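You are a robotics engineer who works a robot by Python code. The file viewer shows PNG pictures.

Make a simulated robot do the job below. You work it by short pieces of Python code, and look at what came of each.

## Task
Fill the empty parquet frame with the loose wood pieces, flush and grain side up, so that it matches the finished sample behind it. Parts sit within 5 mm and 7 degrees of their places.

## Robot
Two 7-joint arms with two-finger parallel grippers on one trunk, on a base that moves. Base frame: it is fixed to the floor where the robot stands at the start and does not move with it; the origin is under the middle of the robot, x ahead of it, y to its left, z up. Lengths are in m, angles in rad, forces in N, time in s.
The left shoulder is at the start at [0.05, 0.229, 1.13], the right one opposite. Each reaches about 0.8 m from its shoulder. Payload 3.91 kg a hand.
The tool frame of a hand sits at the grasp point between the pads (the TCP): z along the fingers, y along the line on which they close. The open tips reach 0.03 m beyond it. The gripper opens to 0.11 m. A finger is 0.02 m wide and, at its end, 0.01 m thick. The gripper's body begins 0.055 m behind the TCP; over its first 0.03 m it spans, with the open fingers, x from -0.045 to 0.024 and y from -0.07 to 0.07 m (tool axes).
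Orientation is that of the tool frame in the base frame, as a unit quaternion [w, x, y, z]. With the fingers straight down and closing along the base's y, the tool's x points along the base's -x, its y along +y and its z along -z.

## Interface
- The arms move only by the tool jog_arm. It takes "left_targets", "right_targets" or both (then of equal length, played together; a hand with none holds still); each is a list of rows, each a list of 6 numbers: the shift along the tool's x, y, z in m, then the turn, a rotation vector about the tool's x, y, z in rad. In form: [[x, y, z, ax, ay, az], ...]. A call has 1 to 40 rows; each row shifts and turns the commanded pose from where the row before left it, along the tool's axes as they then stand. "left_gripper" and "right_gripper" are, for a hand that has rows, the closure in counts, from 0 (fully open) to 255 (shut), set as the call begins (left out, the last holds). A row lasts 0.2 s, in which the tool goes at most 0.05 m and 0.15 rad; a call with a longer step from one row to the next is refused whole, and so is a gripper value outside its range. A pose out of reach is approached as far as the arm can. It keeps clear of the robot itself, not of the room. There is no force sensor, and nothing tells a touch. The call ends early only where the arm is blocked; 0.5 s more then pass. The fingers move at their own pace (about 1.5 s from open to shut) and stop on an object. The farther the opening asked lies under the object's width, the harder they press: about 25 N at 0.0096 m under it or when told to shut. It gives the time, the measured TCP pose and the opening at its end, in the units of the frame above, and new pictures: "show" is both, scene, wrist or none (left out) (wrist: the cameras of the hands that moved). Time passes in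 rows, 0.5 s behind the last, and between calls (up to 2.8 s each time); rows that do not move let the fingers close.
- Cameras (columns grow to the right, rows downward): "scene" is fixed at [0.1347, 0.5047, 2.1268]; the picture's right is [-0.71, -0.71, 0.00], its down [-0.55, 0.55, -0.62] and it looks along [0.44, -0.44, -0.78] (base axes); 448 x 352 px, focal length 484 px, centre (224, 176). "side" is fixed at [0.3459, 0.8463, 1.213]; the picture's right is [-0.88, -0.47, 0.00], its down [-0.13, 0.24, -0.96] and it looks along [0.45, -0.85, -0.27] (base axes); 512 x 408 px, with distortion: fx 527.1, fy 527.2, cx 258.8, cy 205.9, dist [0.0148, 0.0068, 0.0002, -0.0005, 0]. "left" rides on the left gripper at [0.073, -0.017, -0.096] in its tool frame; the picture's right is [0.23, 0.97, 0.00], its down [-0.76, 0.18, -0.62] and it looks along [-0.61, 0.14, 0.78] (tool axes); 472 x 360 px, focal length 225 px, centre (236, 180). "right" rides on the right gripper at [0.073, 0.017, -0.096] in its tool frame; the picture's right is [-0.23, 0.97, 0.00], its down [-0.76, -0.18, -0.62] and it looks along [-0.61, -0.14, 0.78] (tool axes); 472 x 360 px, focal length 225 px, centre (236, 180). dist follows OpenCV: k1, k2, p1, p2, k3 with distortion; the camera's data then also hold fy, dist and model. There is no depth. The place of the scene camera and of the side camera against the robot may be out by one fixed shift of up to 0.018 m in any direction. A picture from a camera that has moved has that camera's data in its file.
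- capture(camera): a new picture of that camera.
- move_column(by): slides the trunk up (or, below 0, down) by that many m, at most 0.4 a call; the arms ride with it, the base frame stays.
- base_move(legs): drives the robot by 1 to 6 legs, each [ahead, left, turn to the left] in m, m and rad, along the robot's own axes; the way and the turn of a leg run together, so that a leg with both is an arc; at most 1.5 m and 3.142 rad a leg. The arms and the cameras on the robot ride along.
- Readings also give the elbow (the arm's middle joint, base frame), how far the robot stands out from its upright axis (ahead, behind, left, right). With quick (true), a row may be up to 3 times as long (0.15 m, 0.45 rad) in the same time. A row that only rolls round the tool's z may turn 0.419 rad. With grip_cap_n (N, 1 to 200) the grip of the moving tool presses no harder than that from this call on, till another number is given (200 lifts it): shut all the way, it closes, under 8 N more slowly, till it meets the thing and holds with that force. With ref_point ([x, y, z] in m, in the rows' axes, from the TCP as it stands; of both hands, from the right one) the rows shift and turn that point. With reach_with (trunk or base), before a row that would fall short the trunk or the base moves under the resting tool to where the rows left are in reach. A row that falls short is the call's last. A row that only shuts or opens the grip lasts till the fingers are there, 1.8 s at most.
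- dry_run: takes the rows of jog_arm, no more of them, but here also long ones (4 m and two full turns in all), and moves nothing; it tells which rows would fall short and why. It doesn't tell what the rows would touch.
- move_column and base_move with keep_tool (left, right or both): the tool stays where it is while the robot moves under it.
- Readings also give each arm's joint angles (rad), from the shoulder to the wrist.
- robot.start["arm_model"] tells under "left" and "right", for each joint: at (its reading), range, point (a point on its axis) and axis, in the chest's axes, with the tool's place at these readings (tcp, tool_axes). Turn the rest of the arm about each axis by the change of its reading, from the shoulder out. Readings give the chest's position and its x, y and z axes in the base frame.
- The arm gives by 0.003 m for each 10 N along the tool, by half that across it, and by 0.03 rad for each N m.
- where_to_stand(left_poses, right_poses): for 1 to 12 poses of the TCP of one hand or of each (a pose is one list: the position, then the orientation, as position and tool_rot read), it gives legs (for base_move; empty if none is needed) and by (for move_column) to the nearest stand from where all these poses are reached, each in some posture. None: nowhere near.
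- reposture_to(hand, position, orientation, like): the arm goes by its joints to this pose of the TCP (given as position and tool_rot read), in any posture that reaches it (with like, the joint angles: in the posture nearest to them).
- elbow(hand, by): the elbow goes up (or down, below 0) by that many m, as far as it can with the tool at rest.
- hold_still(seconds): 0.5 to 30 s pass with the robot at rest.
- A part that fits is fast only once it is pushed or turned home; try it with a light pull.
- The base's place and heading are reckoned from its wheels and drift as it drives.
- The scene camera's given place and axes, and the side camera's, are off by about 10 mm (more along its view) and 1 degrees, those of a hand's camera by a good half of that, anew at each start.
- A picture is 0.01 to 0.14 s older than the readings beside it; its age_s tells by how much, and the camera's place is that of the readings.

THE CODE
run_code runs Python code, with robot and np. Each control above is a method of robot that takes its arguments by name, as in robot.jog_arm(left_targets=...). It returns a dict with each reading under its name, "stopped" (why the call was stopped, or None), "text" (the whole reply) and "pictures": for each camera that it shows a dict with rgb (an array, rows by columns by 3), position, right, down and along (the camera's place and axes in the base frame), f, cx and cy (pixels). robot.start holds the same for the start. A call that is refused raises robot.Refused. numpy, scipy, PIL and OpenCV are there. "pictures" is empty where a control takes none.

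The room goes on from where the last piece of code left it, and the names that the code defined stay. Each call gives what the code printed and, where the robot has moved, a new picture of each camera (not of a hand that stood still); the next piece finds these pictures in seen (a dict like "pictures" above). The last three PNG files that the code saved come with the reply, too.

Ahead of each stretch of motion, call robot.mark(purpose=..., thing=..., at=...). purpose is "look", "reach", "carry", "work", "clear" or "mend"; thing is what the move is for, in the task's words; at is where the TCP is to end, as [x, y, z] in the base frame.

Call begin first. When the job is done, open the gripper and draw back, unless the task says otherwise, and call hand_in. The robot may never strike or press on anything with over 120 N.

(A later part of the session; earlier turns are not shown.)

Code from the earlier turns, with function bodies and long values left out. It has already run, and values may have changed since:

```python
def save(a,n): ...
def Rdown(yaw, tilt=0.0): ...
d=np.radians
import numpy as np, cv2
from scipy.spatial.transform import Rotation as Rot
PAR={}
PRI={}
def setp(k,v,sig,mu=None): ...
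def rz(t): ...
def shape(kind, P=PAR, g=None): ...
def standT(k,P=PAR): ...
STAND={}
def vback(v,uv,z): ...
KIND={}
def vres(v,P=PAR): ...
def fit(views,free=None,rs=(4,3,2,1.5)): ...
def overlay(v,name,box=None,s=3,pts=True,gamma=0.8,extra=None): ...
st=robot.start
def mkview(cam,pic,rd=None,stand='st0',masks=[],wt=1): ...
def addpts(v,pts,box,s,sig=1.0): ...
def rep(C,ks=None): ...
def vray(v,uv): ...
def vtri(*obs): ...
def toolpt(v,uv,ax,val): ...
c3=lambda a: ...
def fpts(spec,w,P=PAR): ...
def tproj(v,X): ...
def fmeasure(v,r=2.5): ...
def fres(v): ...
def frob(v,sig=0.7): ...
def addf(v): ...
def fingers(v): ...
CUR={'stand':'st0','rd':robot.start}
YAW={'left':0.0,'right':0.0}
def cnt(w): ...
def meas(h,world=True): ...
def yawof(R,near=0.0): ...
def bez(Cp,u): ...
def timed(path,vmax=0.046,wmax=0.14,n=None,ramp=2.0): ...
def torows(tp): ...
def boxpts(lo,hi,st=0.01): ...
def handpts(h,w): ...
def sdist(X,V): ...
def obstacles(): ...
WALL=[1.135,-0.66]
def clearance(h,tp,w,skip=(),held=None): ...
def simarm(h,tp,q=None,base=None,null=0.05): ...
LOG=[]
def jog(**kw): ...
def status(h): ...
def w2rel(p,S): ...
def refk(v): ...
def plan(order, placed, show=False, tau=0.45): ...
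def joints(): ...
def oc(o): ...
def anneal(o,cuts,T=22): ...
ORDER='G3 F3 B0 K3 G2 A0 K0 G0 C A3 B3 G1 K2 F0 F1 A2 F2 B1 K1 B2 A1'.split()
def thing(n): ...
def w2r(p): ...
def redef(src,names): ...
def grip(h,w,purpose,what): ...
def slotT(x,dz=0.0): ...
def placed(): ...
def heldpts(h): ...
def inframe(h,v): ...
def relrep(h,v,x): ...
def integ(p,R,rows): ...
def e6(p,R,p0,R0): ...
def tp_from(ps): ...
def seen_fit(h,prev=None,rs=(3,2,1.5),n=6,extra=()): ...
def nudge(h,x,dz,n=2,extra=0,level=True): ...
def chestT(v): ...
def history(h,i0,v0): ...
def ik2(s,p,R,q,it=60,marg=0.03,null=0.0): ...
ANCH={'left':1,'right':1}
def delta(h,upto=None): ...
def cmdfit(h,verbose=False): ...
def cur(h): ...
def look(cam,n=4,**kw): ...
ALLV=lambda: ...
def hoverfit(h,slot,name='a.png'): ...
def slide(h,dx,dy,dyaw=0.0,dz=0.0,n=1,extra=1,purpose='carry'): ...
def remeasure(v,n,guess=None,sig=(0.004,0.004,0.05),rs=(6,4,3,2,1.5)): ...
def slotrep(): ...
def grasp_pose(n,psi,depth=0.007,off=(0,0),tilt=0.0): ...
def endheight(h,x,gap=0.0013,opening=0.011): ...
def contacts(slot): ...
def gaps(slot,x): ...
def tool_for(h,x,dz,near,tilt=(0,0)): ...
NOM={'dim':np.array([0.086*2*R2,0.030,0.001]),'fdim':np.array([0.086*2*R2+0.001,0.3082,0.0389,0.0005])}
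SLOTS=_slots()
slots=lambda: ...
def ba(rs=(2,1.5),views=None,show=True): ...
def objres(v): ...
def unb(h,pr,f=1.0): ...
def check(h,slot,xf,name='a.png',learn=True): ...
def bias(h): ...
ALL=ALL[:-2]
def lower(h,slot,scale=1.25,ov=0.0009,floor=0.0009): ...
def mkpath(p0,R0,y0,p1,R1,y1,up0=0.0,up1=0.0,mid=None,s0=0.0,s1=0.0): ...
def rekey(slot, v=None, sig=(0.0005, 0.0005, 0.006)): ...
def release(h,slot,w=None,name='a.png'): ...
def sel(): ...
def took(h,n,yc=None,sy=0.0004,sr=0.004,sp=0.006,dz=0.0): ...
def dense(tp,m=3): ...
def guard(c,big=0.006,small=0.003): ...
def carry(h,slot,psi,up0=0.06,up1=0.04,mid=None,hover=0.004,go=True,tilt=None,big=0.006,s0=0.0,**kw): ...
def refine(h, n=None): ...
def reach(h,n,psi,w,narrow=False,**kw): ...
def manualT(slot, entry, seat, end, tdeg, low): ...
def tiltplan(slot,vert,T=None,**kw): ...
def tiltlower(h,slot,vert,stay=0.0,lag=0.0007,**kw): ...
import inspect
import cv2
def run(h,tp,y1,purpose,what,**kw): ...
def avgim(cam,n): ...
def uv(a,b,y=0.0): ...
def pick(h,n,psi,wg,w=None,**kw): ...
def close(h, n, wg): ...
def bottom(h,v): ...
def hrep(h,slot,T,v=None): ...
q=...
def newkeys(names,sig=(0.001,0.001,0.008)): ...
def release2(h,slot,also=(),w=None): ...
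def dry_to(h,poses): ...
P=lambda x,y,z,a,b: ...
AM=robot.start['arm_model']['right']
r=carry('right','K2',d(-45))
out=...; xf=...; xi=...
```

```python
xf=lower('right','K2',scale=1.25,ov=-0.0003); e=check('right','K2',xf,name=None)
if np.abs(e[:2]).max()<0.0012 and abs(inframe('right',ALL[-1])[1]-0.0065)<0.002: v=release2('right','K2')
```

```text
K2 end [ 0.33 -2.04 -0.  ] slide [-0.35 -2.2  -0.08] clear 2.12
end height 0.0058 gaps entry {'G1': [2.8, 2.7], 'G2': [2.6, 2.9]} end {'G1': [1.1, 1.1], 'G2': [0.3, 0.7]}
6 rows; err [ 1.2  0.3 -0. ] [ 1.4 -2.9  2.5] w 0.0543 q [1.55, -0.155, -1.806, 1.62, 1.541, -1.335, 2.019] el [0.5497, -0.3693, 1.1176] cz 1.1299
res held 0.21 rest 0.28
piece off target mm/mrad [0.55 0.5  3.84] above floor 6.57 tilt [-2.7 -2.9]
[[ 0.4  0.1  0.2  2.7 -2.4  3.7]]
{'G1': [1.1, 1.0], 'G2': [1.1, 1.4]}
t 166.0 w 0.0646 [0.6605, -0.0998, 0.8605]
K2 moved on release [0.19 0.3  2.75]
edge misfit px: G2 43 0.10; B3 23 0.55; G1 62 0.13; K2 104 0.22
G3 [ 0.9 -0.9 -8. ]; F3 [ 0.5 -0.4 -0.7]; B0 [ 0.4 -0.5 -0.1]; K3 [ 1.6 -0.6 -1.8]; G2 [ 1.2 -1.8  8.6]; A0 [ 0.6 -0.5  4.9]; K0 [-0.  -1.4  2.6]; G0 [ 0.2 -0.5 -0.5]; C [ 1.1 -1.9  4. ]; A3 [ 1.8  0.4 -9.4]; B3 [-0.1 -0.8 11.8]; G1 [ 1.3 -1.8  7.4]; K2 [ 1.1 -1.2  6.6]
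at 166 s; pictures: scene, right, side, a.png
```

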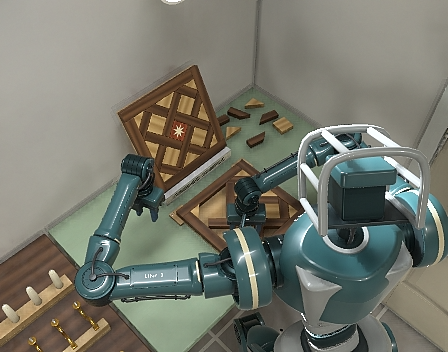

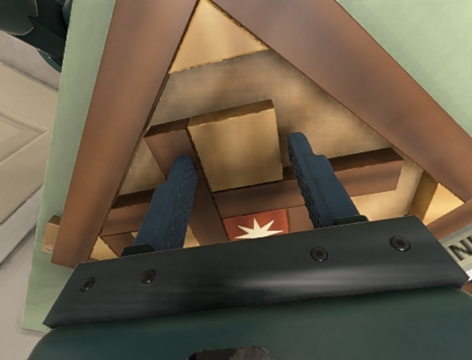

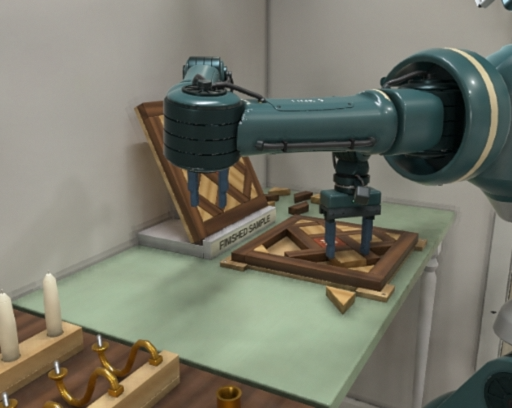

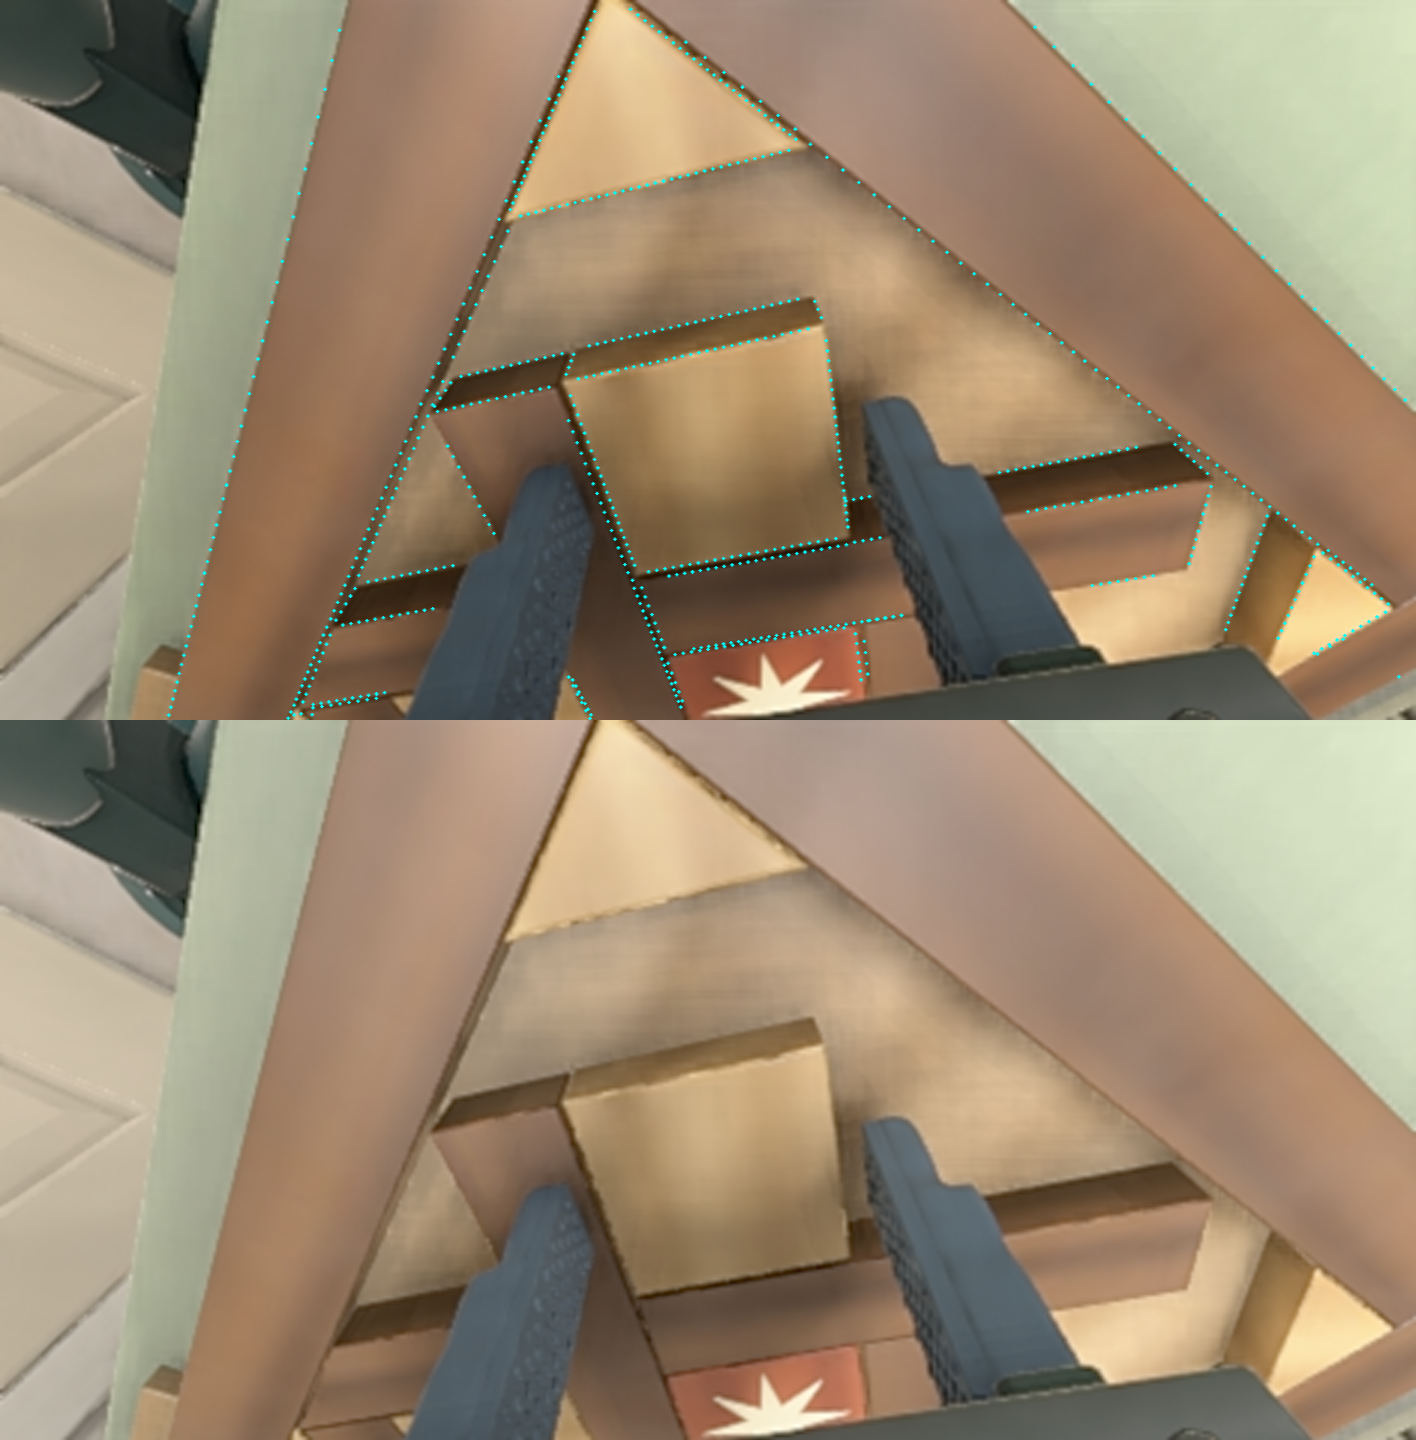

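```python
sc=avgim('scene',6); sd=avgim('side',6)
a=cv2.resize(sc[220:352,0:200],None,fx=4,fy=4,interpolation=cv2.INTER_CUBIC); b=cv2.resize(sd[250:408,0:280],None,fx=4,fy=4,interpolation=cv2.INTER_CUBIC)
im=np.zeros((640,1920,3),np.float32); im[:528,:800]=a; im[:632,800:]=b; save(np.clip(im,0,255).astype(np.uint8),'a.png')
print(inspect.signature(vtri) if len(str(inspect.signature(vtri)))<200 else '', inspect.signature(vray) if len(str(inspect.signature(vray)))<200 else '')
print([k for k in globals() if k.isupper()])
```

```text
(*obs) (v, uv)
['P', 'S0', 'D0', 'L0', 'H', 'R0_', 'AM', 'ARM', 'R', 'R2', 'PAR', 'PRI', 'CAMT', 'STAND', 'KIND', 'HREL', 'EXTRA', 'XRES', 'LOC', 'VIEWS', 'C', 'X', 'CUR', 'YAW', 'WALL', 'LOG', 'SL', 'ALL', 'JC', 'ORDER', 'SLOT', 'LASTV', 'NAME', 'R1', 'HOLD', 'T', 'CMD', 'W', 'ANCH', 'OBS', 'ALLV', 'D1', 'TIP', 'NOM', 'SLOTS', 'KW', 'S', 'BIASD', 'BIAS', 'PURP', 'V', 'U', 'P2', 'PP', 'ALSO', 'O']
at 166 s; pictures: a.png
```

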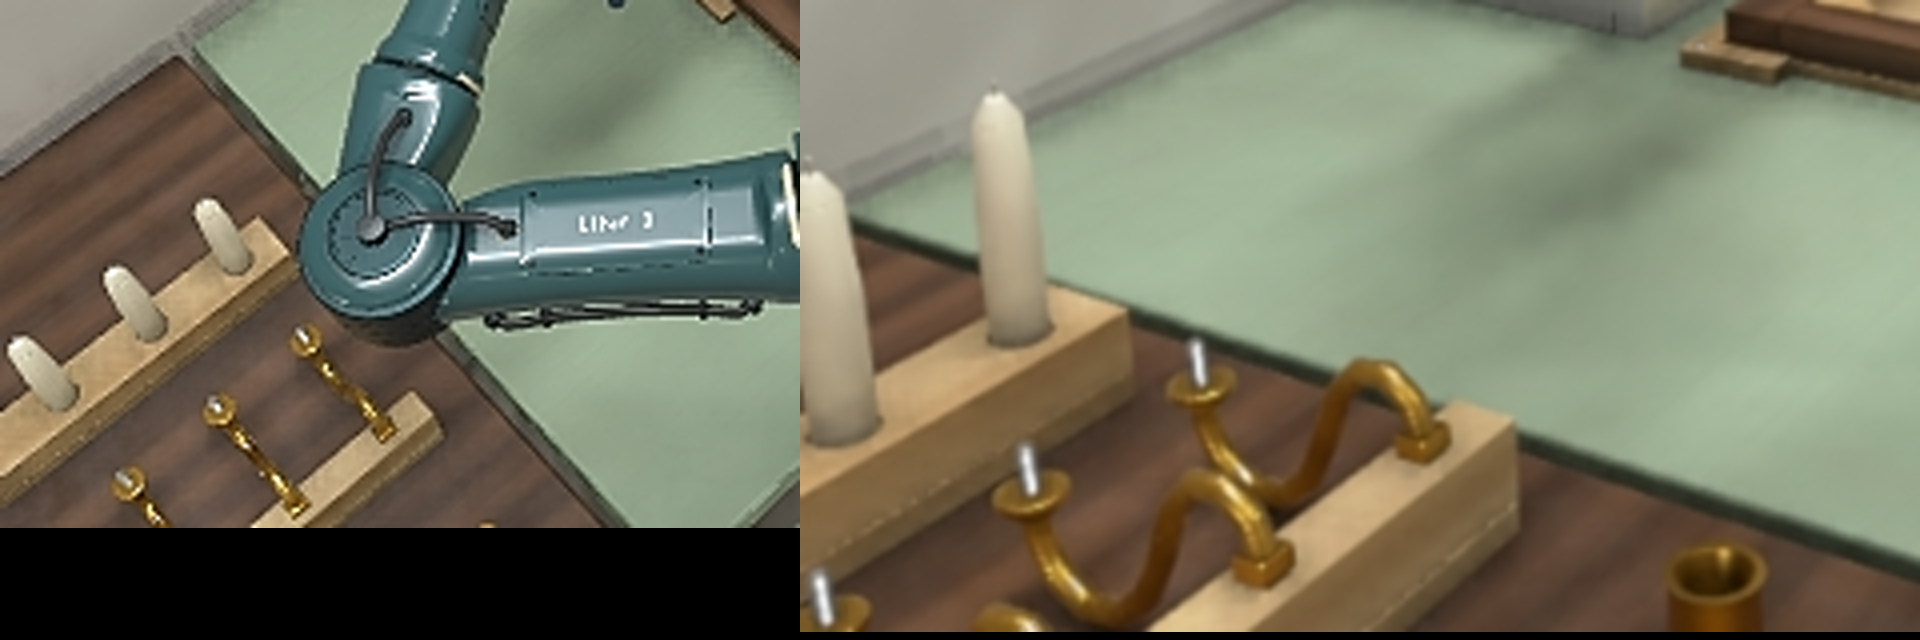

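```python
v0=[u for u in ALL if u['id']=='v0'][0]; v1=[u for u in ALL if u['id']=='v1'][0]
for nm,a,b in [('candle',(205/4,220+198/4),((993-800)/4,250+88/4)),('pin',(300/4,220+332/4),((1196-800)/4,250+342/4)),('armfoot',(385/4,220+425/4),((1425-800)/4,250+432/4))]:
    print(nm,vtri((v0,a),(v1,b)))
for px in[((1715-800)/4,250+570/4)]:
    o,dr=vray(v1,px); print('socket ray',[np.round(o+dr*(z-o[2])/dr[2],3) for z in(0.85,0.9,0.95,1.0)])
print(np.round(np.array(vback(v0,(487/4,351),0.85)).ravel(),3), WALL)
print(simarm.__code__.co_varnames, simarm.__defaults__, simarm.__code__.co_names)
```

```text
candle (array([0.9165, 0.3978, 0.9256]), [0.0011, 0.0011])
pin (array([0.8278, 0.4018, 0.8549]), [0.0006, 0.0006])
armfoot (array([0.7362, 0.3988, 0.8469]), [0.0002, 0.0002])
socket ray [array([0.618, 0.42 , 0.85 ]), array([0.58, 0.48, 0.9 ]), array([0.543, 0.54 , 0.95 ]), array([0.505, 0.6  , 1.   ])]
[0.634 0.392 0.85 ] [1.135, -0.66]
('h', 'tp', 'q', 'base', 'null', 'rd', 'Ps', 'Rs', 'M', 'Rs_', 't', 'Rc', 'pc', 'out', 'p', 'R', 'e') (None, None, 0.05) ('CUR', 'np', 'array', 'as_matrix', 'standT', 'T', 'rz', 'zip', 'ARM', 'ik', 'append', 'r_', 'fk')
at 166 s; pictures: none, as the robot has not moved
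```

```python
q0=np.array(CUR['rd']['right_joint angles']); p0,R0=meas('right')
tp0=tp_from([(p0,R0),(p0,R0)])
print(np.round(simarm('right',tp0,base=(0.3268,-0.0501,-0.545))[-1],3),q0)
def seq(base,stops,q,start):
    p,y=start; out=[]
    for nm,x,yy,z,ps,tl in stops:
        p1=np.array([x,yy,z]); path=mkpath(p,Rdown(y),y,p1,Rdown(d(ps),d(tl)),d(ps),0.06,0.045); tp=timed(path,ramp=2.5); Q=simarm('right',tp,q=q,base=base)
        q=Q[-1,:7]; print('%-4s n%2d'%(nm,len(tp[0])),np.round(q,2),'err %.4f'%Q[:,7].max(),'q2min %.2f q4max %.2f |q7|max %.2f elbow ymin %.3f z %.2f'%(Q[:,1].min(),Q[:,3].max(),np.abs(Q[:,6]).max(),Q[:,9].min(),Q[-1,10])); p,y=p1,d(ps)
    return q,(p,y)
def ride(p,y,b0,b1): return np.r_[np.array(b1[:2])+rz(b1[2]-b0[2])[:2,:2]@(p[:2]-np.array(b0[:2])),p[2]],y+b1[2]-b0[2]
bL=(0.3268,-0.0501,-0.545); bM=(0.341,-0.093,d(10)); bR=(0.36,-0.125,d(38))
for b in(bM,bR): print('shoulder',np.array(b[:2])+rz(b[2])[:2,:2]@[0.05,-0.229])
st=ride(p0,YAW['right'],bL,bM)
q,st=seq(bM,[('T2',0.611,0.052,0.844,-47,0),('F2',0.617,-0.159,0.862,90,0),('S3',0.908,-0.418,0.844,77.6,0),('A2',0.628,-0.068,0.862,45,0),('T3',1.007,-0.393,0.844,87,0),('F0',0.821,-0.159,0.862,-90,0)],q0,st)
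st=ride(*st,bM,bR)
q,st=seq(bR,[('T4',1.048,-0.563,0.844,53,-4),('F1',0.719,-0.057,0.862,0,-4),('S4',0.953,-0.555,0.844,73.7,-6),('B1',0.81,-0.128,0.862,45,-6),('Q3',0.886,-0.55,0.844,-9,0),('K1',0.78,-0.098,0.862,-45,0),('S5',1.059,-0.473,0.844,15.5,0),('B2',0.688,-0.068,0.862,-45,0),('S8',1.068,-0.407,0.844,80.7,0),('A1',0.81,-0.068,0.862,135,0)],q,st)
```

```text
Traceback (most recent call last):
  File "code126", line 3, in <module>
    print(np.round(simarm('right',tp0,base=(0.3268,-0.0501,-0.545))[-1],3),q0)
                   ~~~~~~^^^^^^^^^^^^^^^^^^^^^^^^^^^^^^^^^^^^^^^^^^
IndexError: tuple index out of range
at 166 s; pictures: none, as the robot has not moved
```

```python
for b in[(0.3268,-0.0501,1.13,-0.545),(0.3268,-0.0501,-0.545,1.13)]:
    o=simarm('right',tp0,base=b)[-1]; print(np.round(o,3))
    if np.abs(o[:7]-q0).max()<0.05: B4=(lambda x,y,t:(x,y,1.13,t)) if b[2]>1 else (lambda x,y,t:(x,y,t,1.13))
def seq(base,stops,q,start):
    p,y=start; out=[]
    for nm,x,yy,z,ps,tl in stops:
        p1=np.array([x,yy,z]); path=mkpath(p,Rdown(y),y,p1,Rdown(d(ps),d(tl)),d(ps),0.06,0.045); tp=timed(path,ramp=2.5); Q=simarm('right',tp,q=q,base=B4(*base))
        q=Q[-1,:7]; print('%-4s n%2d'%(nm,len(tp[0])),np.round(q,2),'err %.4f'%Q[:,7].max(),'q2min %.2f q4max %.2f |q7|max %.2f elbow ymin %.3f z %.2f'%(Q[:,1].min(),Q[:,3].max(),np.abs(Q[:,6]).max(),Q[:,9].min(),Q[-1,10])); p,y=p1,d(ps)
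    return q,(p,y)
def ride(p,y,b0,b1): return np.r_[np.array(b1[:2])+rz(b1[2]-b0[2])[:2,:2]@(p[:2]-np.array(b0[:2])),p[2]],y+b1[2]-b0[2]
bL=(0.3268,-0.0501,-0.545); bM=(0.341,-0.093,d(10)); bR=(0.36,-0.125,d(38))
for b in(bM,bR): print('shoulder',np.array(b[:2])+rz(b[2])[:2,:2]@[0.05,-0.229])
st=ride(p0,YAW['right'],bL,bM)
SM=[('T2',0.611,0.052,0.844,-47,0),('F2',0.617,-0.159,0.862,90,0),('S3',0.908,-0.418,0.844,77.6,0),('A2',0.628,-0.068,0.862,45,0),('T3',1.007,-0.393,0.844,87,0),('F0',0.821,-0.159,0.862,-90,0)]
SR=[('T4',1.048,-0.563,0.844,53,-4),('F1',0.719,-0.057,0.862,0,-4),('S4',0.953,-0.555,0.844,73.7,-6),('B1',0.81,-0.128,0.862,45,-6),('Q3',0.886,-0.55,0.844,-9,0),('K1',0.78,-0.098,0.862,-45,0),('S5',1.059,-0.473,0.844,15.5,0),('B2',0.688,-0.068,0.862,-45,0),('S8',1.068,-0.407,0.844,80.7,0),('A1',0.81,-0.068,0.862,135,0)]
q,st=seq(bM,SM,q0,st); st=ride(*st,bM,bR); q,st=seq(bR,SR,q,st)
```

```text
[ 2.845  0.347 -1.017  0.493  2.566 -1.811  2.972  0.974  0.669 -0.071 -0.258]
[ 1.513 -0.153 -1.771  1.617  1.508 -1.377  2.016  0.     0.544 -0.372  1.108]
shoulder [ 0.43   -0.3098]
shoulder [ 0.5404 -0.2747]
T2   n10 [ 1.43 -0.05 -1.77  1.78  1.39 -1.42  2.85] err 0.0000 q2min -0.16 q4max 1.79 |q7|max 2.86 elbow ymin -0.222 z 1.08
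F2   n22 [ 1.53  0.66 -1.87  2.42  1.3  -1.38  0.4 ] err 0.0000 q2min -0.05 q4max 2.43 |q7|max 2.84 elbow ymin -0.437 z 1.11
S3   n14 [ 1.38  1.06 -1.6   1.36  1.52 -1.36 -0.87] err 0.0000 q2min 0.66 q4max 2.44 |q7|max 0.87 elbow ymin -0.558 z 1.10
A2   n15 [ 1.44  0.35 -1.74  2.16  1.35 -1.46  1.22] err 0.0000 q2min 0.35 q4max 2.21 |q7|max 1.22 elbow ymin -0.548 z 1.09
T3   n16 [ 1.39  0.63 -1.54  0.65  1.55 -1.41 -1.33] err 0.0000 q2min 0.35 q4max 2.19 |q7|max 1.33 elbow ymin -0.501 z 1.08
F0   n27 [ 1.39  0.66 -1.58  1.73  1.41 -1.47  2.83] err 0.0000 q2min 0.63 q4max 1.74 |q7|max 2.83 elbow ymin -0.477 z 1.08
T4   n22 [ 1.07  1.43 -1.42  0.61  1.75 -1.35 -1.1 ] err 0.0000 q2min 0.66 q4max 1.96 |q7|max 2.83 elbow ymin -0.523 z 1.10
F1   n18 [ 1.12  0.9  -1.37  2.24  1.32 -1.59  1.97] err 0.0000 q2min 0.90 q4max 2.31 |q7|max 1.97 elbow ymin -0.543 z 1.04
S4   n18 [ 1.01  1.83 -1.55  1.34  1.74 -1.15 -1.13] err 0.0000 q2min 0.89 q4max 2.39 |q7|max 2.03 elbow ymin -0.559 z 1.16
B1   n15 [ 1.02  1.15 -1.22  2.11  1.39 -1.63  0.8 ] err 0.0000 q2min 1.15 q4max 2.17 |q7|max 1.24 elbow ymin -0.556 z 1.06
Q3   n15 [ 1.    2.05 -1.65  1.61  1.85 -0.98  0.29] err 0.0000 q2min 1.21 q4max 2.27 |q7|max 0.84 elbow ymin -0.565 z 1.20
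K1   n15 [ 0.94  1.07 -1.15  2.22  1.26 -1.63  2.52] err 0.0000 q2min 1.07 q4max 2.33 |q7|max 2.52 elbow ymin -0.565 z 1.04
S5   n16 [ 0.92  1.45 -1.17  0.93  1.66 -1.33 -0.16] err 0.0000 q2min 1.07 q4max 2.24 |q7|max 2.53 elbow ymin -0.522 z 1.10
B2   n17 [ 1.01  0.86 -1.3   2.37  1.2  -1.71  2.89] err 0.0000 q2min 0.85 q4max 2.42 |q7|max 2.90 elbow ymin -0.531 z 1.02
S8   n21 [ 1.05  1.38 -1.25  1.02  1.59 -1.36 -1.13] err 0.0000 q2min 0.86 q4max 2.41 |q7|max 2.90 elbow ymin -0.513 z 1.10
A1   n15 [ 1.2   1.01 -1.4   2.06  1.33 -1.54 -0.65] err 0.0000 q2min 1.01 q4max 2.08 |q7|max 1.13 elbow ymin -0.495 z 1.07
at 166 s; pictures: none, as the robot has not moved
```

```python
print(STAND,PRI['st1'],PRI['st1b'],CUR['stand'],ANCH,len(LOG))
bM=(0.336,-0.098,d(10)); rd=CUR['rd']; bl=rd['robot x, y, heading']; Rs,ts=standT(CUR['stand']); pb=Rs@np.r_[bl[:2],0]+ts; bL=(pb[0],pb[1],bl[2]+np.arctan2(Rs[1,0],Rs[0,0])); print(bL)
pH,yH=ride(np.array([0.611,0.052,0.925]),d(-47),bM,bL); print(pH,np.degrees(yH))
tp=timed(mkpath(*cur('right'),YAW['right'],pH,Rdown(yH),yH,0.05,0.0),ramp=2.5); td=dense(tp); print(np.round(tp[0],3)); print(clearance('right',(td[0][2:],td[1][2:]),0.0646)); print(np.round(simarm('right',tp)[-1],2)); print(robot.dry_run(right_targets=torows(tp))['text'])
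def leg(b0,b1):
    th=b1[2]-b0[2]; disp=rz(-b0[2])[:2,:2]@(np.array(b1[:2])-b0[:2]); t=rz(-th/2)[:2,:2]@disp*((th/2)/np.sin(th/2) if abs(th)>1e-6 else 1); return [round(float(x),4) for x in(t[0],t[1],th)]
print(leg(bL,bM)); print([l for l in LOG if isinstance(l,dict) and 'legs' in str(l)[:200]][:1] if False else type(LOG[-1]), str(LOG[-1])[:300])
```

```text
{'st0': array([0., 0., 0.]), 'st1': array([ 0.326, -0.05 ,  0.   ]), 'st1b': array([ 0.326, -0.05 ,  0.   ])} (array([0., 0., 0., 0.]), array([0.01  , 0.01  , 0.02  , 0.0007])) (array([-0.0015,  0.0002,  0.0021,  0.0003]), array([0.0015, 0.0015, 0.003 , 0.0005])) st1b {'left': 41, 'right': 41} 82
(np.float64(0.3245397700964464), np.float64(-0.04848563477651691), np.float64(-0.5429864806601786))
[ 0.6304 -0.1163  0.925 ] -88.11083367449014
[[ 0.658 -0.099  0.862]
 [ 0.658 -0.099  0.87 ]
 [ 0.657 -0.1    0.894]
 [ 0.652 -0.103  0.908]
 [ 0.648 -0.105  0.914]
 [ 0.643 -0.108  0.918]
 [ 0.638 -0.111  0.921]
 [ 0.634 -0.114  0.923]
 [ 0.631 -0.116  0.925]
 [ 0.63  -0.116  0.925]]
{'L2': (0.0093, 0), 'Q4': (0.0093, 0), 'S6': (0.018, 0)}
[ 1.67 -0.06 -1.7   1.81  1.64 -1.42  2.85  0.    0.53 -0.4   1.16]
every row is in reach
[0.0208, -0.0476, 0.7175]
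<class 'tuple'> ({'right_targets': [[0, 0, 0, 0, 0, 0]], 'right_gripper': 106}, {'stopped': None, 'text': "time_s: 166.0\nleft_position: [0.8464, 0.1128, 0.99]\nleft_tool_rot: [0.001, 0.82, -0.572, -0.001]\nleft_width: 0.0386\nleft_joint angles: [1.527, 1.496, -1.361, 2.009, -1.501, 1.723, -0.157]\nleft_elbow: [0.6
at 166 s; pictures: scene, side
```

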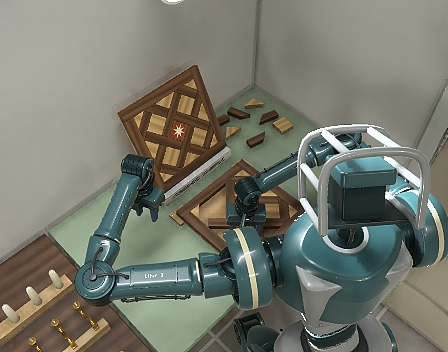

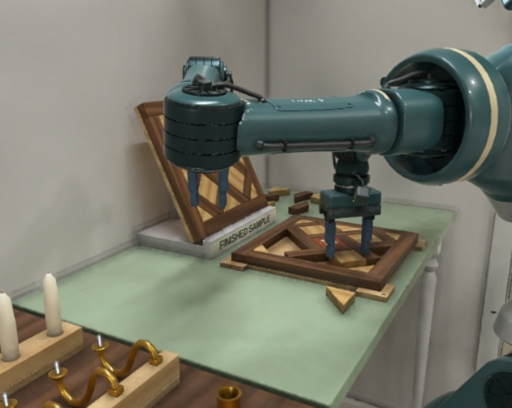

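```python
s2=avgim('side',4)
save(np.hstack([cv2.resize(np.clip(x[200:408,340:512],0,255).astype(np.uint8),None,fx=4,fy=4,interpolation=cv2.INTER_CUBIC) for x in(sd,s2)]),'a.png')
for px in[(466,400),(480,350),(500,335)]:
    o,dr=vray(v1,px); print(px,[np.round(o+dr*(y-o[1])/dr[1],3).tolist() for y in(0.15,0.05,-0.05)])
```

```text
(466, 400) [[0.395, 0.15, 0.746], [0.402, 0.05, 0.68], [0.408, -0.05, 0.614]]
(480, 350) [[0.385, 0.15, 0.827], [0.391, 0.05, 0.773], [0.396, -0.05, 0.719]]
(500, 335) [[0.364, 0.15, 0.856], [0.366, 0.05, 0.806], [0.368, -0.05, 0.755]]
at 166 s; pictures: a.png
```

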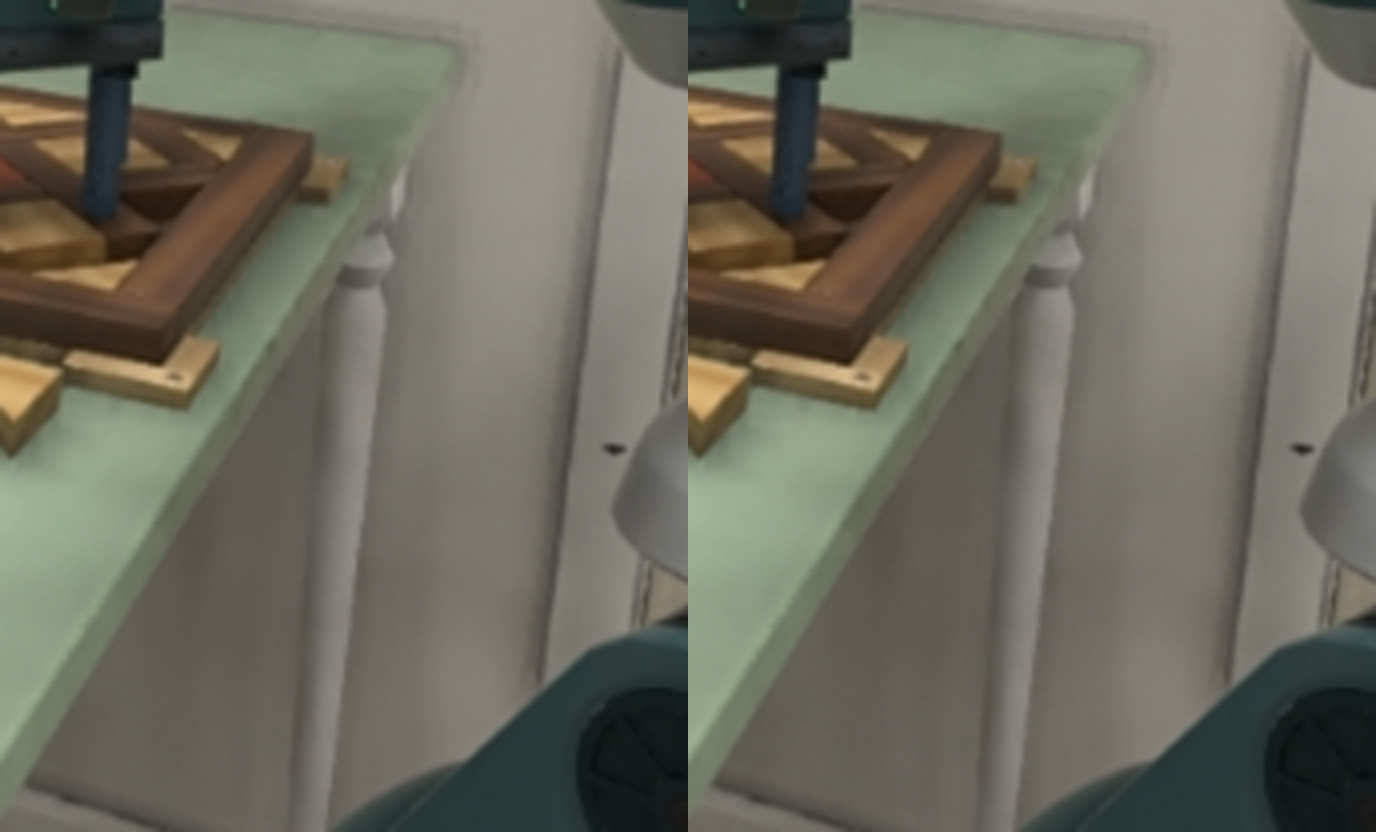

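```python
r=run('right',tp,yH,'clear','square wood piece')
def drive(b1,key,what,at):
    rd=CUR['rd']; bl=rd['robot x, y, heading']; Rs,ts=standT(CUR['stand']); pb=Rs@np.r_[bl[:2],0]+ts; b0=(pb[0],pb[1],bl[2]+np.arctan2(Rs[1,0],Rs[0,0])); L=leg(b0,b1)
    robot.mark(purpose='reach',thing=what,at=w2r(at)); r=robot.base_move(legs=[L]); print(L,r['stopped']); print(r['text'])
    CUR['rd']=r; nb=r['robot x, y, heading']; old=CUR['stand']; piv=np.r_[nb[:2],0]; Rs,ts=standT(old); sh=Rs@piv+ts-piv
    STAND[key]=piv; setp(key,np.r_[sh[:2],PAR[old][2:]],[0.008,0.008,0.015,0.0007]); CUR['stand']=key
    for h in('left','right'): ANCH[h]=len(LOG); YAW[h]=YAW[h]+nb[2]-bl[2]
    return r
if r is not None and not r['stopped']:
    r=drive(bM,'st2',thing('T2'),[0.611,0.052,0.925])
```

```text
9 rows; err [-1.1  0.7 -0.3] [-1.4  1.4  0.2] w 0.0646 q [1.669, -0.058, -1.703, 1.801, 1.634, -1.414, 2.845] el [0.5325, -0.3964, 1.1591] cz 1.1324
[0.0208, -0.0476, 0.7175] None
time_s: 170.4
left_position: [0.6297, 0.3602, 0.9906]
left_tool_rot: [0.001, 0.967, -0.254, -0.001]
left_width: 0.0386
left_joint angles: [1.524, 1.497, -1.363, 2.011, -1.503, 1.717, -0.159]
left_elbow: [0.345, 0.4453, 1.1346]
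right_position: [0.6159, 0.048, 0.923]
right_tool_rot: [0.0, 0.405, 0.914, 0.0]
right_width: 0.0646
right_joint angles: [1.669, -0.058, -1.703, 1.799, 1.635, -1.414, 2.841]
right_elbow: [0.7218, -0.229, 1.1603]
trunk travel left (down, up): [-0.352, 0.151]
robot x, y, heading: [0.3394, -0.1024, 0.16]
stands out: [0.454, 0.295, 0.598, 0.295]
chest position: [0.3383, -0.0985, 1.1321]
chest axes: [[0.9871, 0.1599, 0.0], [-0.1599, 0.9871, -0.0001], [0.0, 0.0001, 1.0]]
at 170 s; pictures: scene, right, left, side
```

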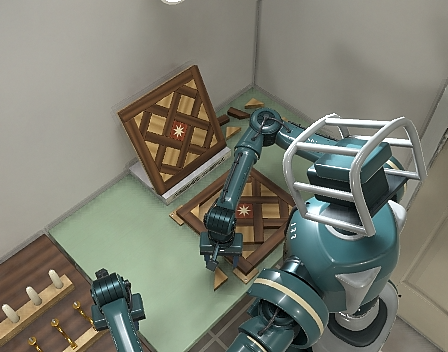

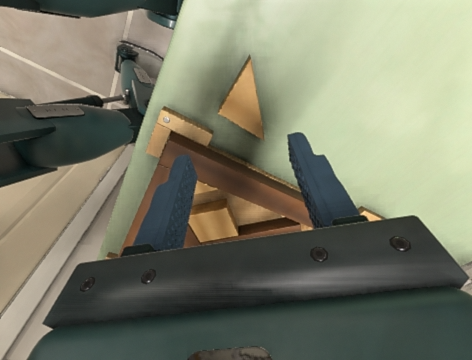

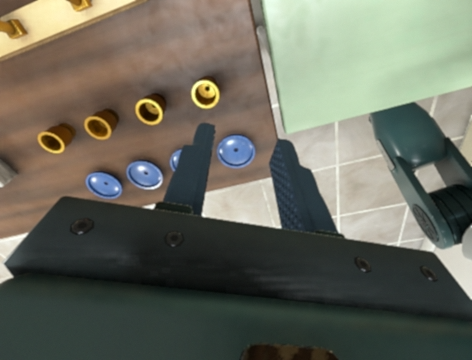

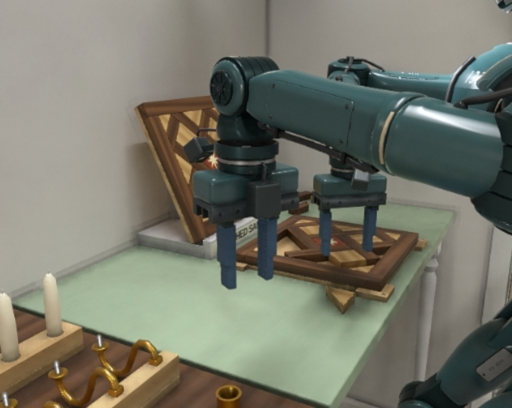

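```python
v=look('right',8); print(v['stand'],v['p'])
C=fit([v],free=lambda q:q in(v['id'],'st2'),rs=(12,8,5,3,2,1.5)); ALL.append(v); print(PAR['st2'],C['st2'],PAR[v['id']],np.median(np.abs(vres(v)))); objres(v)
overlay(v,'a.png',(0,0,472,280),3); print(cur('right')[0],meas('right')[0])
```

```text
st2 [0.6154 0.047  0.924 ]
[-0.0018  0.0004  0.0019  0.0004] [0.0005 0.0006 0.0016 0.0004] [-0.     -0.     -0.      0.      0.0003 -0.    ] 0.16071900861594507
edge misfit px: G1 18 0.10; K2 34 0.17
[0.6133 0.048  0.9244] [0.6138 0.0489 0.9234]
at 170 s; pictures: a.png
```

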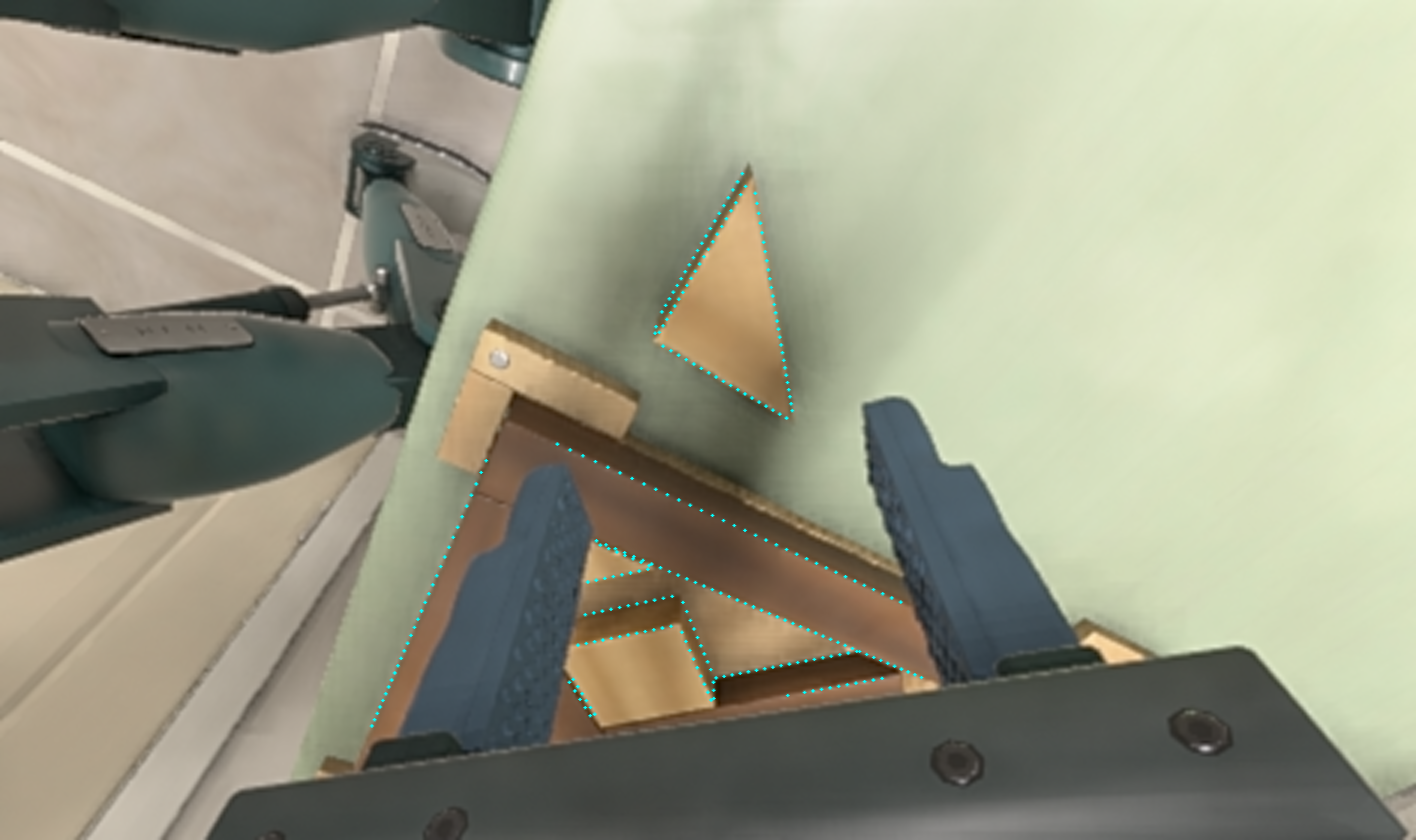

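```python
print(shape(KIND['T2'],NOM)*1000)
v=pick('right','T2',d(-47),0.030,up0=0.0,up1=0.03)
print(SLOTS['F2'],gaps('F2',SLOTS['F2'][1])); print([(c['o'],np.round(c['n'],2).tolist(),np.round(c['r']).tolist()) for c in contacts('F2')])
```

```text
[[ 38.3909 -19.299 ]
 [  0.      19.0919]
 [-38.3909 -19.299 ]]
yaw [-47.7173 -47.1727] {'T2': (0.0106, 4), 'frame1': (0.0152, 8)}
5 rows; err [-1.3 -1.3 -0.6] [-1.8  0.8 -0.1] w 0.0646 q [1.525, -0.096, -1.848, 1.738, 1.48, -1.309, 2.84] el [0.7177, -0.2196, 1.1131] cz 1.1321
off grasp (tool axes) [-0.3  0.4  0.4] [1.7 0.5 2.1] res 0.27
piece refit [-1.6 -0.6 -4.5]
t 172.6 w 0.0377 [0.6119, 0.0494, 0.8435]
in hand [ 0.0004 -0.0004  0.0256 -0.0015 -0.0008 -0.0022] from [ 0.0005 -0.0001  0.025 ] +- [0.0002 0.0001 0.0004 0.0038 0.0052 0.003 ]
res 0.19
('tri', array([-0.1018,  0.    , -1.5708])) {'G2': [-0.0, 0.4], 'B3': [1.8, 1.2], 'w2': [1.0, 1.0]}
[('G2', [0.71, 0.71], [-19.0, 39.0]), ('G2', [0.71, 0.71], [20.0, 1.0]), ('B3', [0.71, -0.71], [-19.0, -38.0]), ('B3', [0.71, -0.71], [19.0, -0.0]), ('w2', [-1.0, -0.0], [-19.0, 38.0]), ('w2', [-1.0, -0.0], [-19.0, -38.0])]
at 173 s; pictures: scene, right, side, b.png
```

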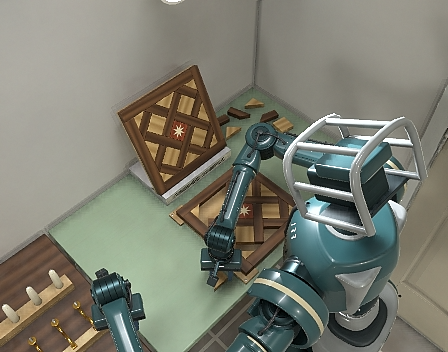

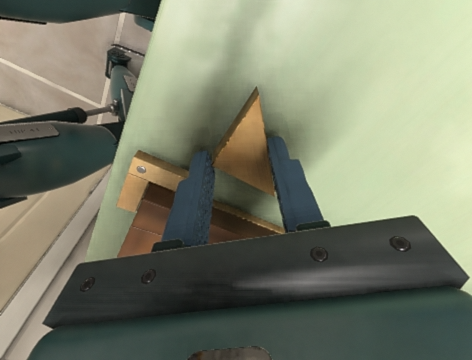

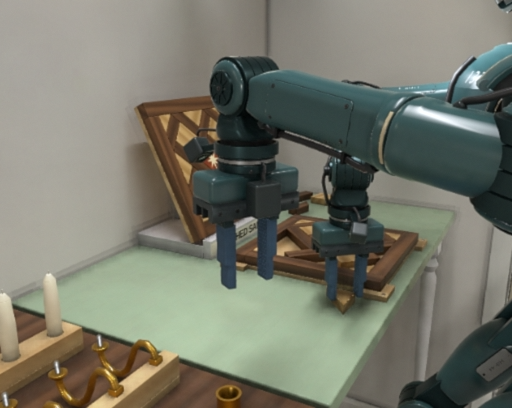

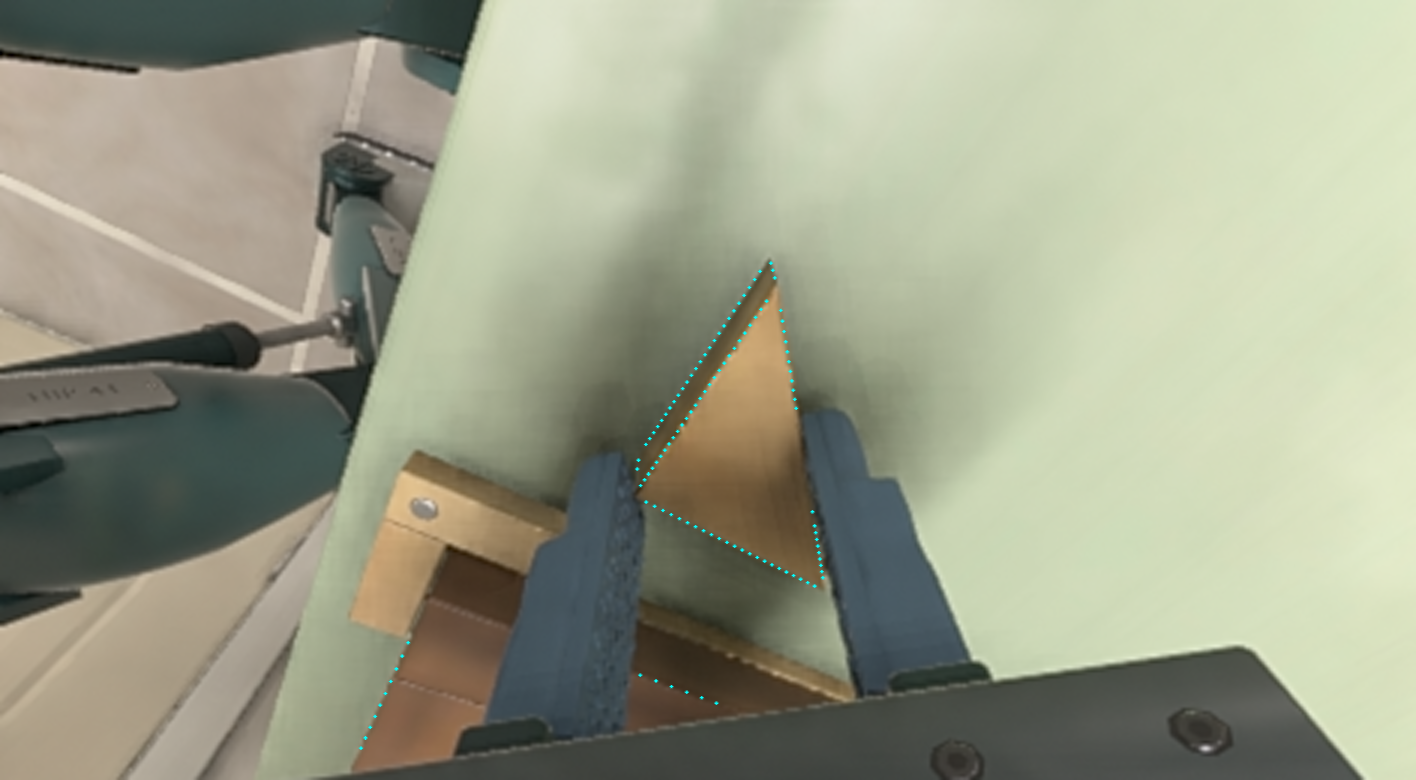

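```python
T=manualT('F2',[-3.2,-0.8,-2],[0.8,-0.7,-2],[0.2,-0.6,-2],np.array([-5.2,0]),2.2)
tp=carry('right','F2',d(90),tilt=0,T=T,go=False); print(np.round(tp[0][::3],3)); Q=simarm('right',tp); print(np.round(Q[-1],2),Q[:,3].max())
r=carry('right','F2',d(90),tilt=0,T=T)
if r is not None and not r['stopped']:
    v=hoverfit('right','F2'); refine('right'); hrep('right','F2',T); objres(v); print(PAR[v['id']])
```

```text
corner heights [ 1.3 -2.2  1.3]
   x1 {'G2': [2.7, 3.3], 'B3': [3.6, 2.8], 'w2': [-2.1, -2.3]}
   x2 {'G2': [-0.2, 0.4], 'B3': [0.8, 0.1], 'w2': [1.9, 1.7]}
   xf {'G2': [0.2, 0.7], 'B3': [1.3, 0.6], 'w2': [1.3, 1.1]}
yaw [-47.1727  89.6808] {'L2': (0.0098, 60), 'S6': (0.0098, 60), 'frame2': (0.012, 60), 'frame1': (0.0191, 10)}
[[ 0.611  0.051  0.844]
 [ 0.611  0.036  0.887]
 [ 0.612  0.     0.9  ]
 [ 0.613 -0.035  0.906]
 [ 0.615 -0.071  0.909]
 [ 0.616 -0.106  0.91 ]
 [ 0.617 -0.142  0.906]
 [ 0.618 -0.159  0.878]]
[ 1.53  0.66 -1.8   2.35  1.46 -1.39  0.29  0.    0.7  -0.45  1.12] 2.3600054056636783
yaw [-47.1727  89.6808] {'L2': (0.0098, 60), 'S6': (0.0098, 60), 'frame2': (0.012, 60), 'frame1': (0.0191, 10)}
21 rows; err [-1.7 -0.1  2.2] [ 2.9 -0.4  0.2] w 0.0377 q [1.621, 0.641, -1.895, 2.356, 1.475, -1.307, 0.307] el [0.7094, -0.4449, 1.1375] cz 1.1333
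in hand [ 0.0006 -0.0003  0.0253 -0.0007 -0.0012 -0.003 ] res held 0.19 rest 0.37
[[ 0.1 -0.6 -0.   1.4 -1.  -1.6]]
G3 [ 1.1 -0.9 -4.2]; F3 [ 0.5 -0.4 -1.8]; B0 [ 0.4 -0.5 -0. ]; K3 [ 1.6 -0.7  1.5]; G2 [ 1.2 -1.7  9.3]; A0 [ 0.6 -0.5  4.9]; K0 [ 0.  -1.4  2.3]; G0 [ 0.3 -0.4 -2.3]; C [ 1.2 -1.8  4.6]; A3 [ 1.8  0.4 -8.7]; B3 [ 0.  -1.1 11.5]; G1 [ 1.3 -1.8  7.5]; K2 [ 1.  -1.1  6.9]
bottom off entry [ 0.08 -1.08 -1.22] U,V [ 0.82 -0.7 ] corner heights [7.7 4.4 7.9] {'G2': [3.4, 4.1], 'B3': [3.1, 2.3], 'w2': [-2.0, -2.2]}
edge misfit px: K3 28 0.15; G2 9 0.30; G0 40 0.05; C 5 0.29; B3 68 0.25; K2 15 0.39
[ 0.0007 -0.0004 -0.0009 -0.0002 -0.0007 -0.0013]
at 177 s; pictures: scene, right, side, a.png
```

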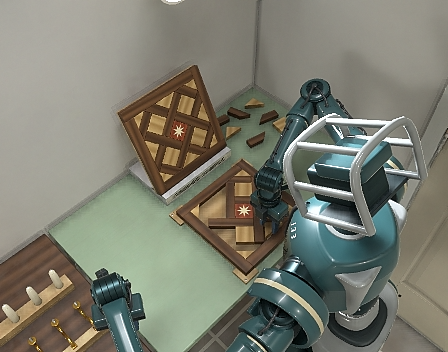

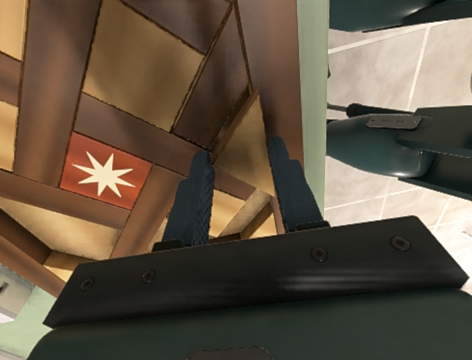

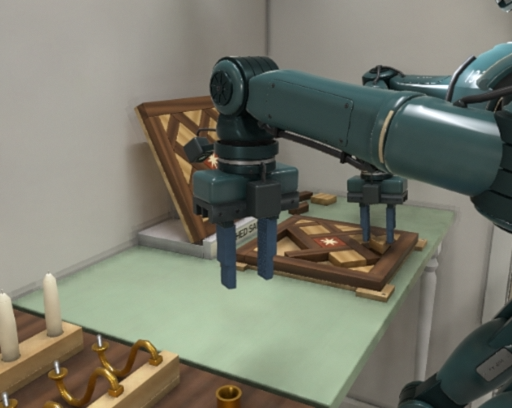

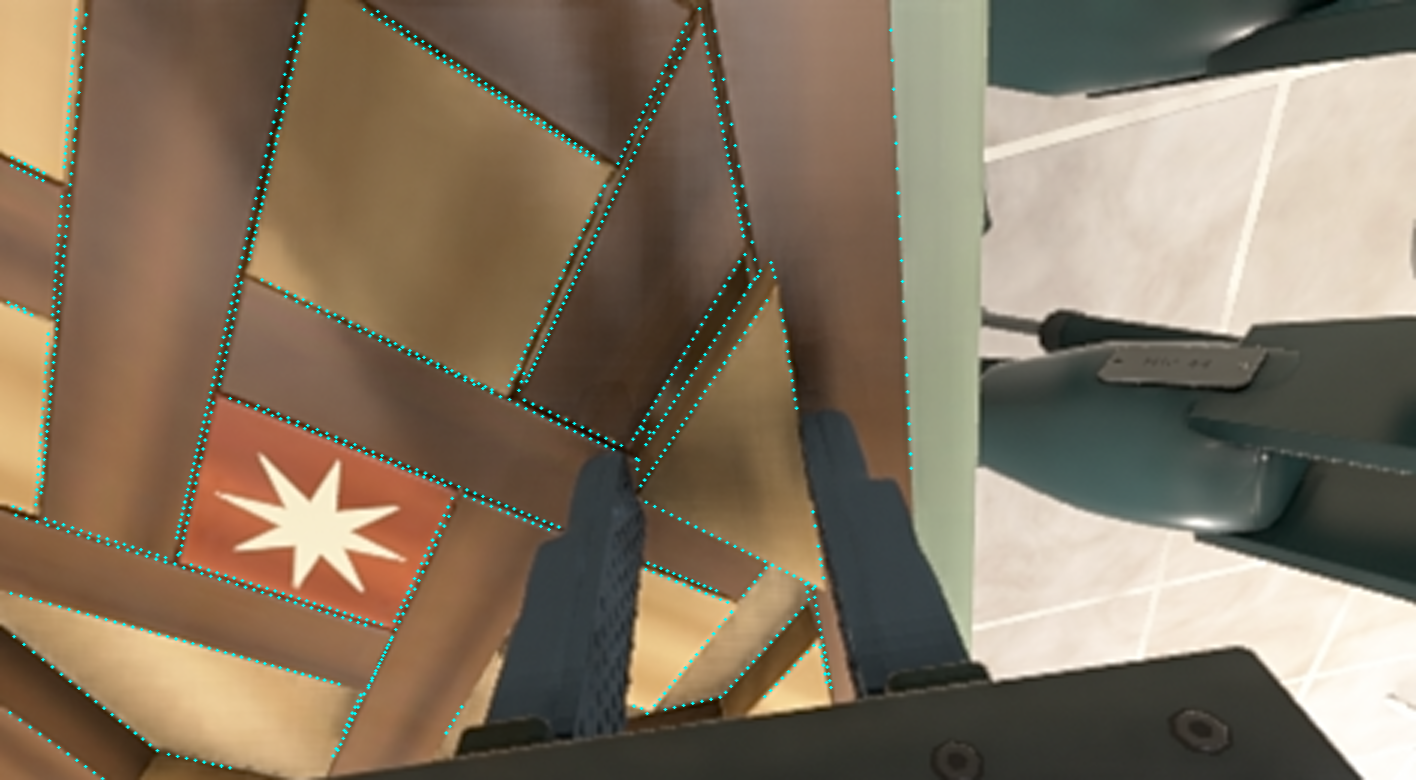

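```python
T=manualT('F2',[-3.2,-0.7,-2],[0.9,-0.6,-2],[0.3,-0.6,-2],np.array([-5.2,0]),2.2)
xf=tiltlower('right','F2',0,lag=0.0003,T=T); e=check('right','F2',xf)
```

```text
corner heights [ 1.3 -2.2  1.3]
   x1 {'G2': [2.6, 3.3], 'B3': [3.9, 3.2], 'w2': [-2.1, -2.3]}
   x2 {'G2': [-0.3, 0.3], 'B3': [1.1, 0.4], 'w2': [2.0, 1.8]}
   xf {'G2': [0.1, 0.7], 'B3': [1.5, 0.8], 'w2': [1.4, 1.2]}
end height 0.0076
10 rows; err [ 0.1  0.9 -0.9] [-1.   0.7  2.6] w 0.0377 q [1.62, 0.6, -1.955, 2.386, 1.335, -1.3, 0.407] el [0.7122, -0.4309, 1.1359] cz 1.1313
res held 0.23 rest 0.32
piece off target mm/mrad [ 0.46 -0.07  0.5 ] above floor 7.74 tilt [-0.2  0.2]
[[ 0.3 -0.   0.1 -0.  -0.1  0.1]]
{'G2': [-0.2, 0.4], 'B3': [1.1, 0.4], 'w2': [1.8, 1.7]}
at 179 s; pictures: scene, right, side, a.png
```

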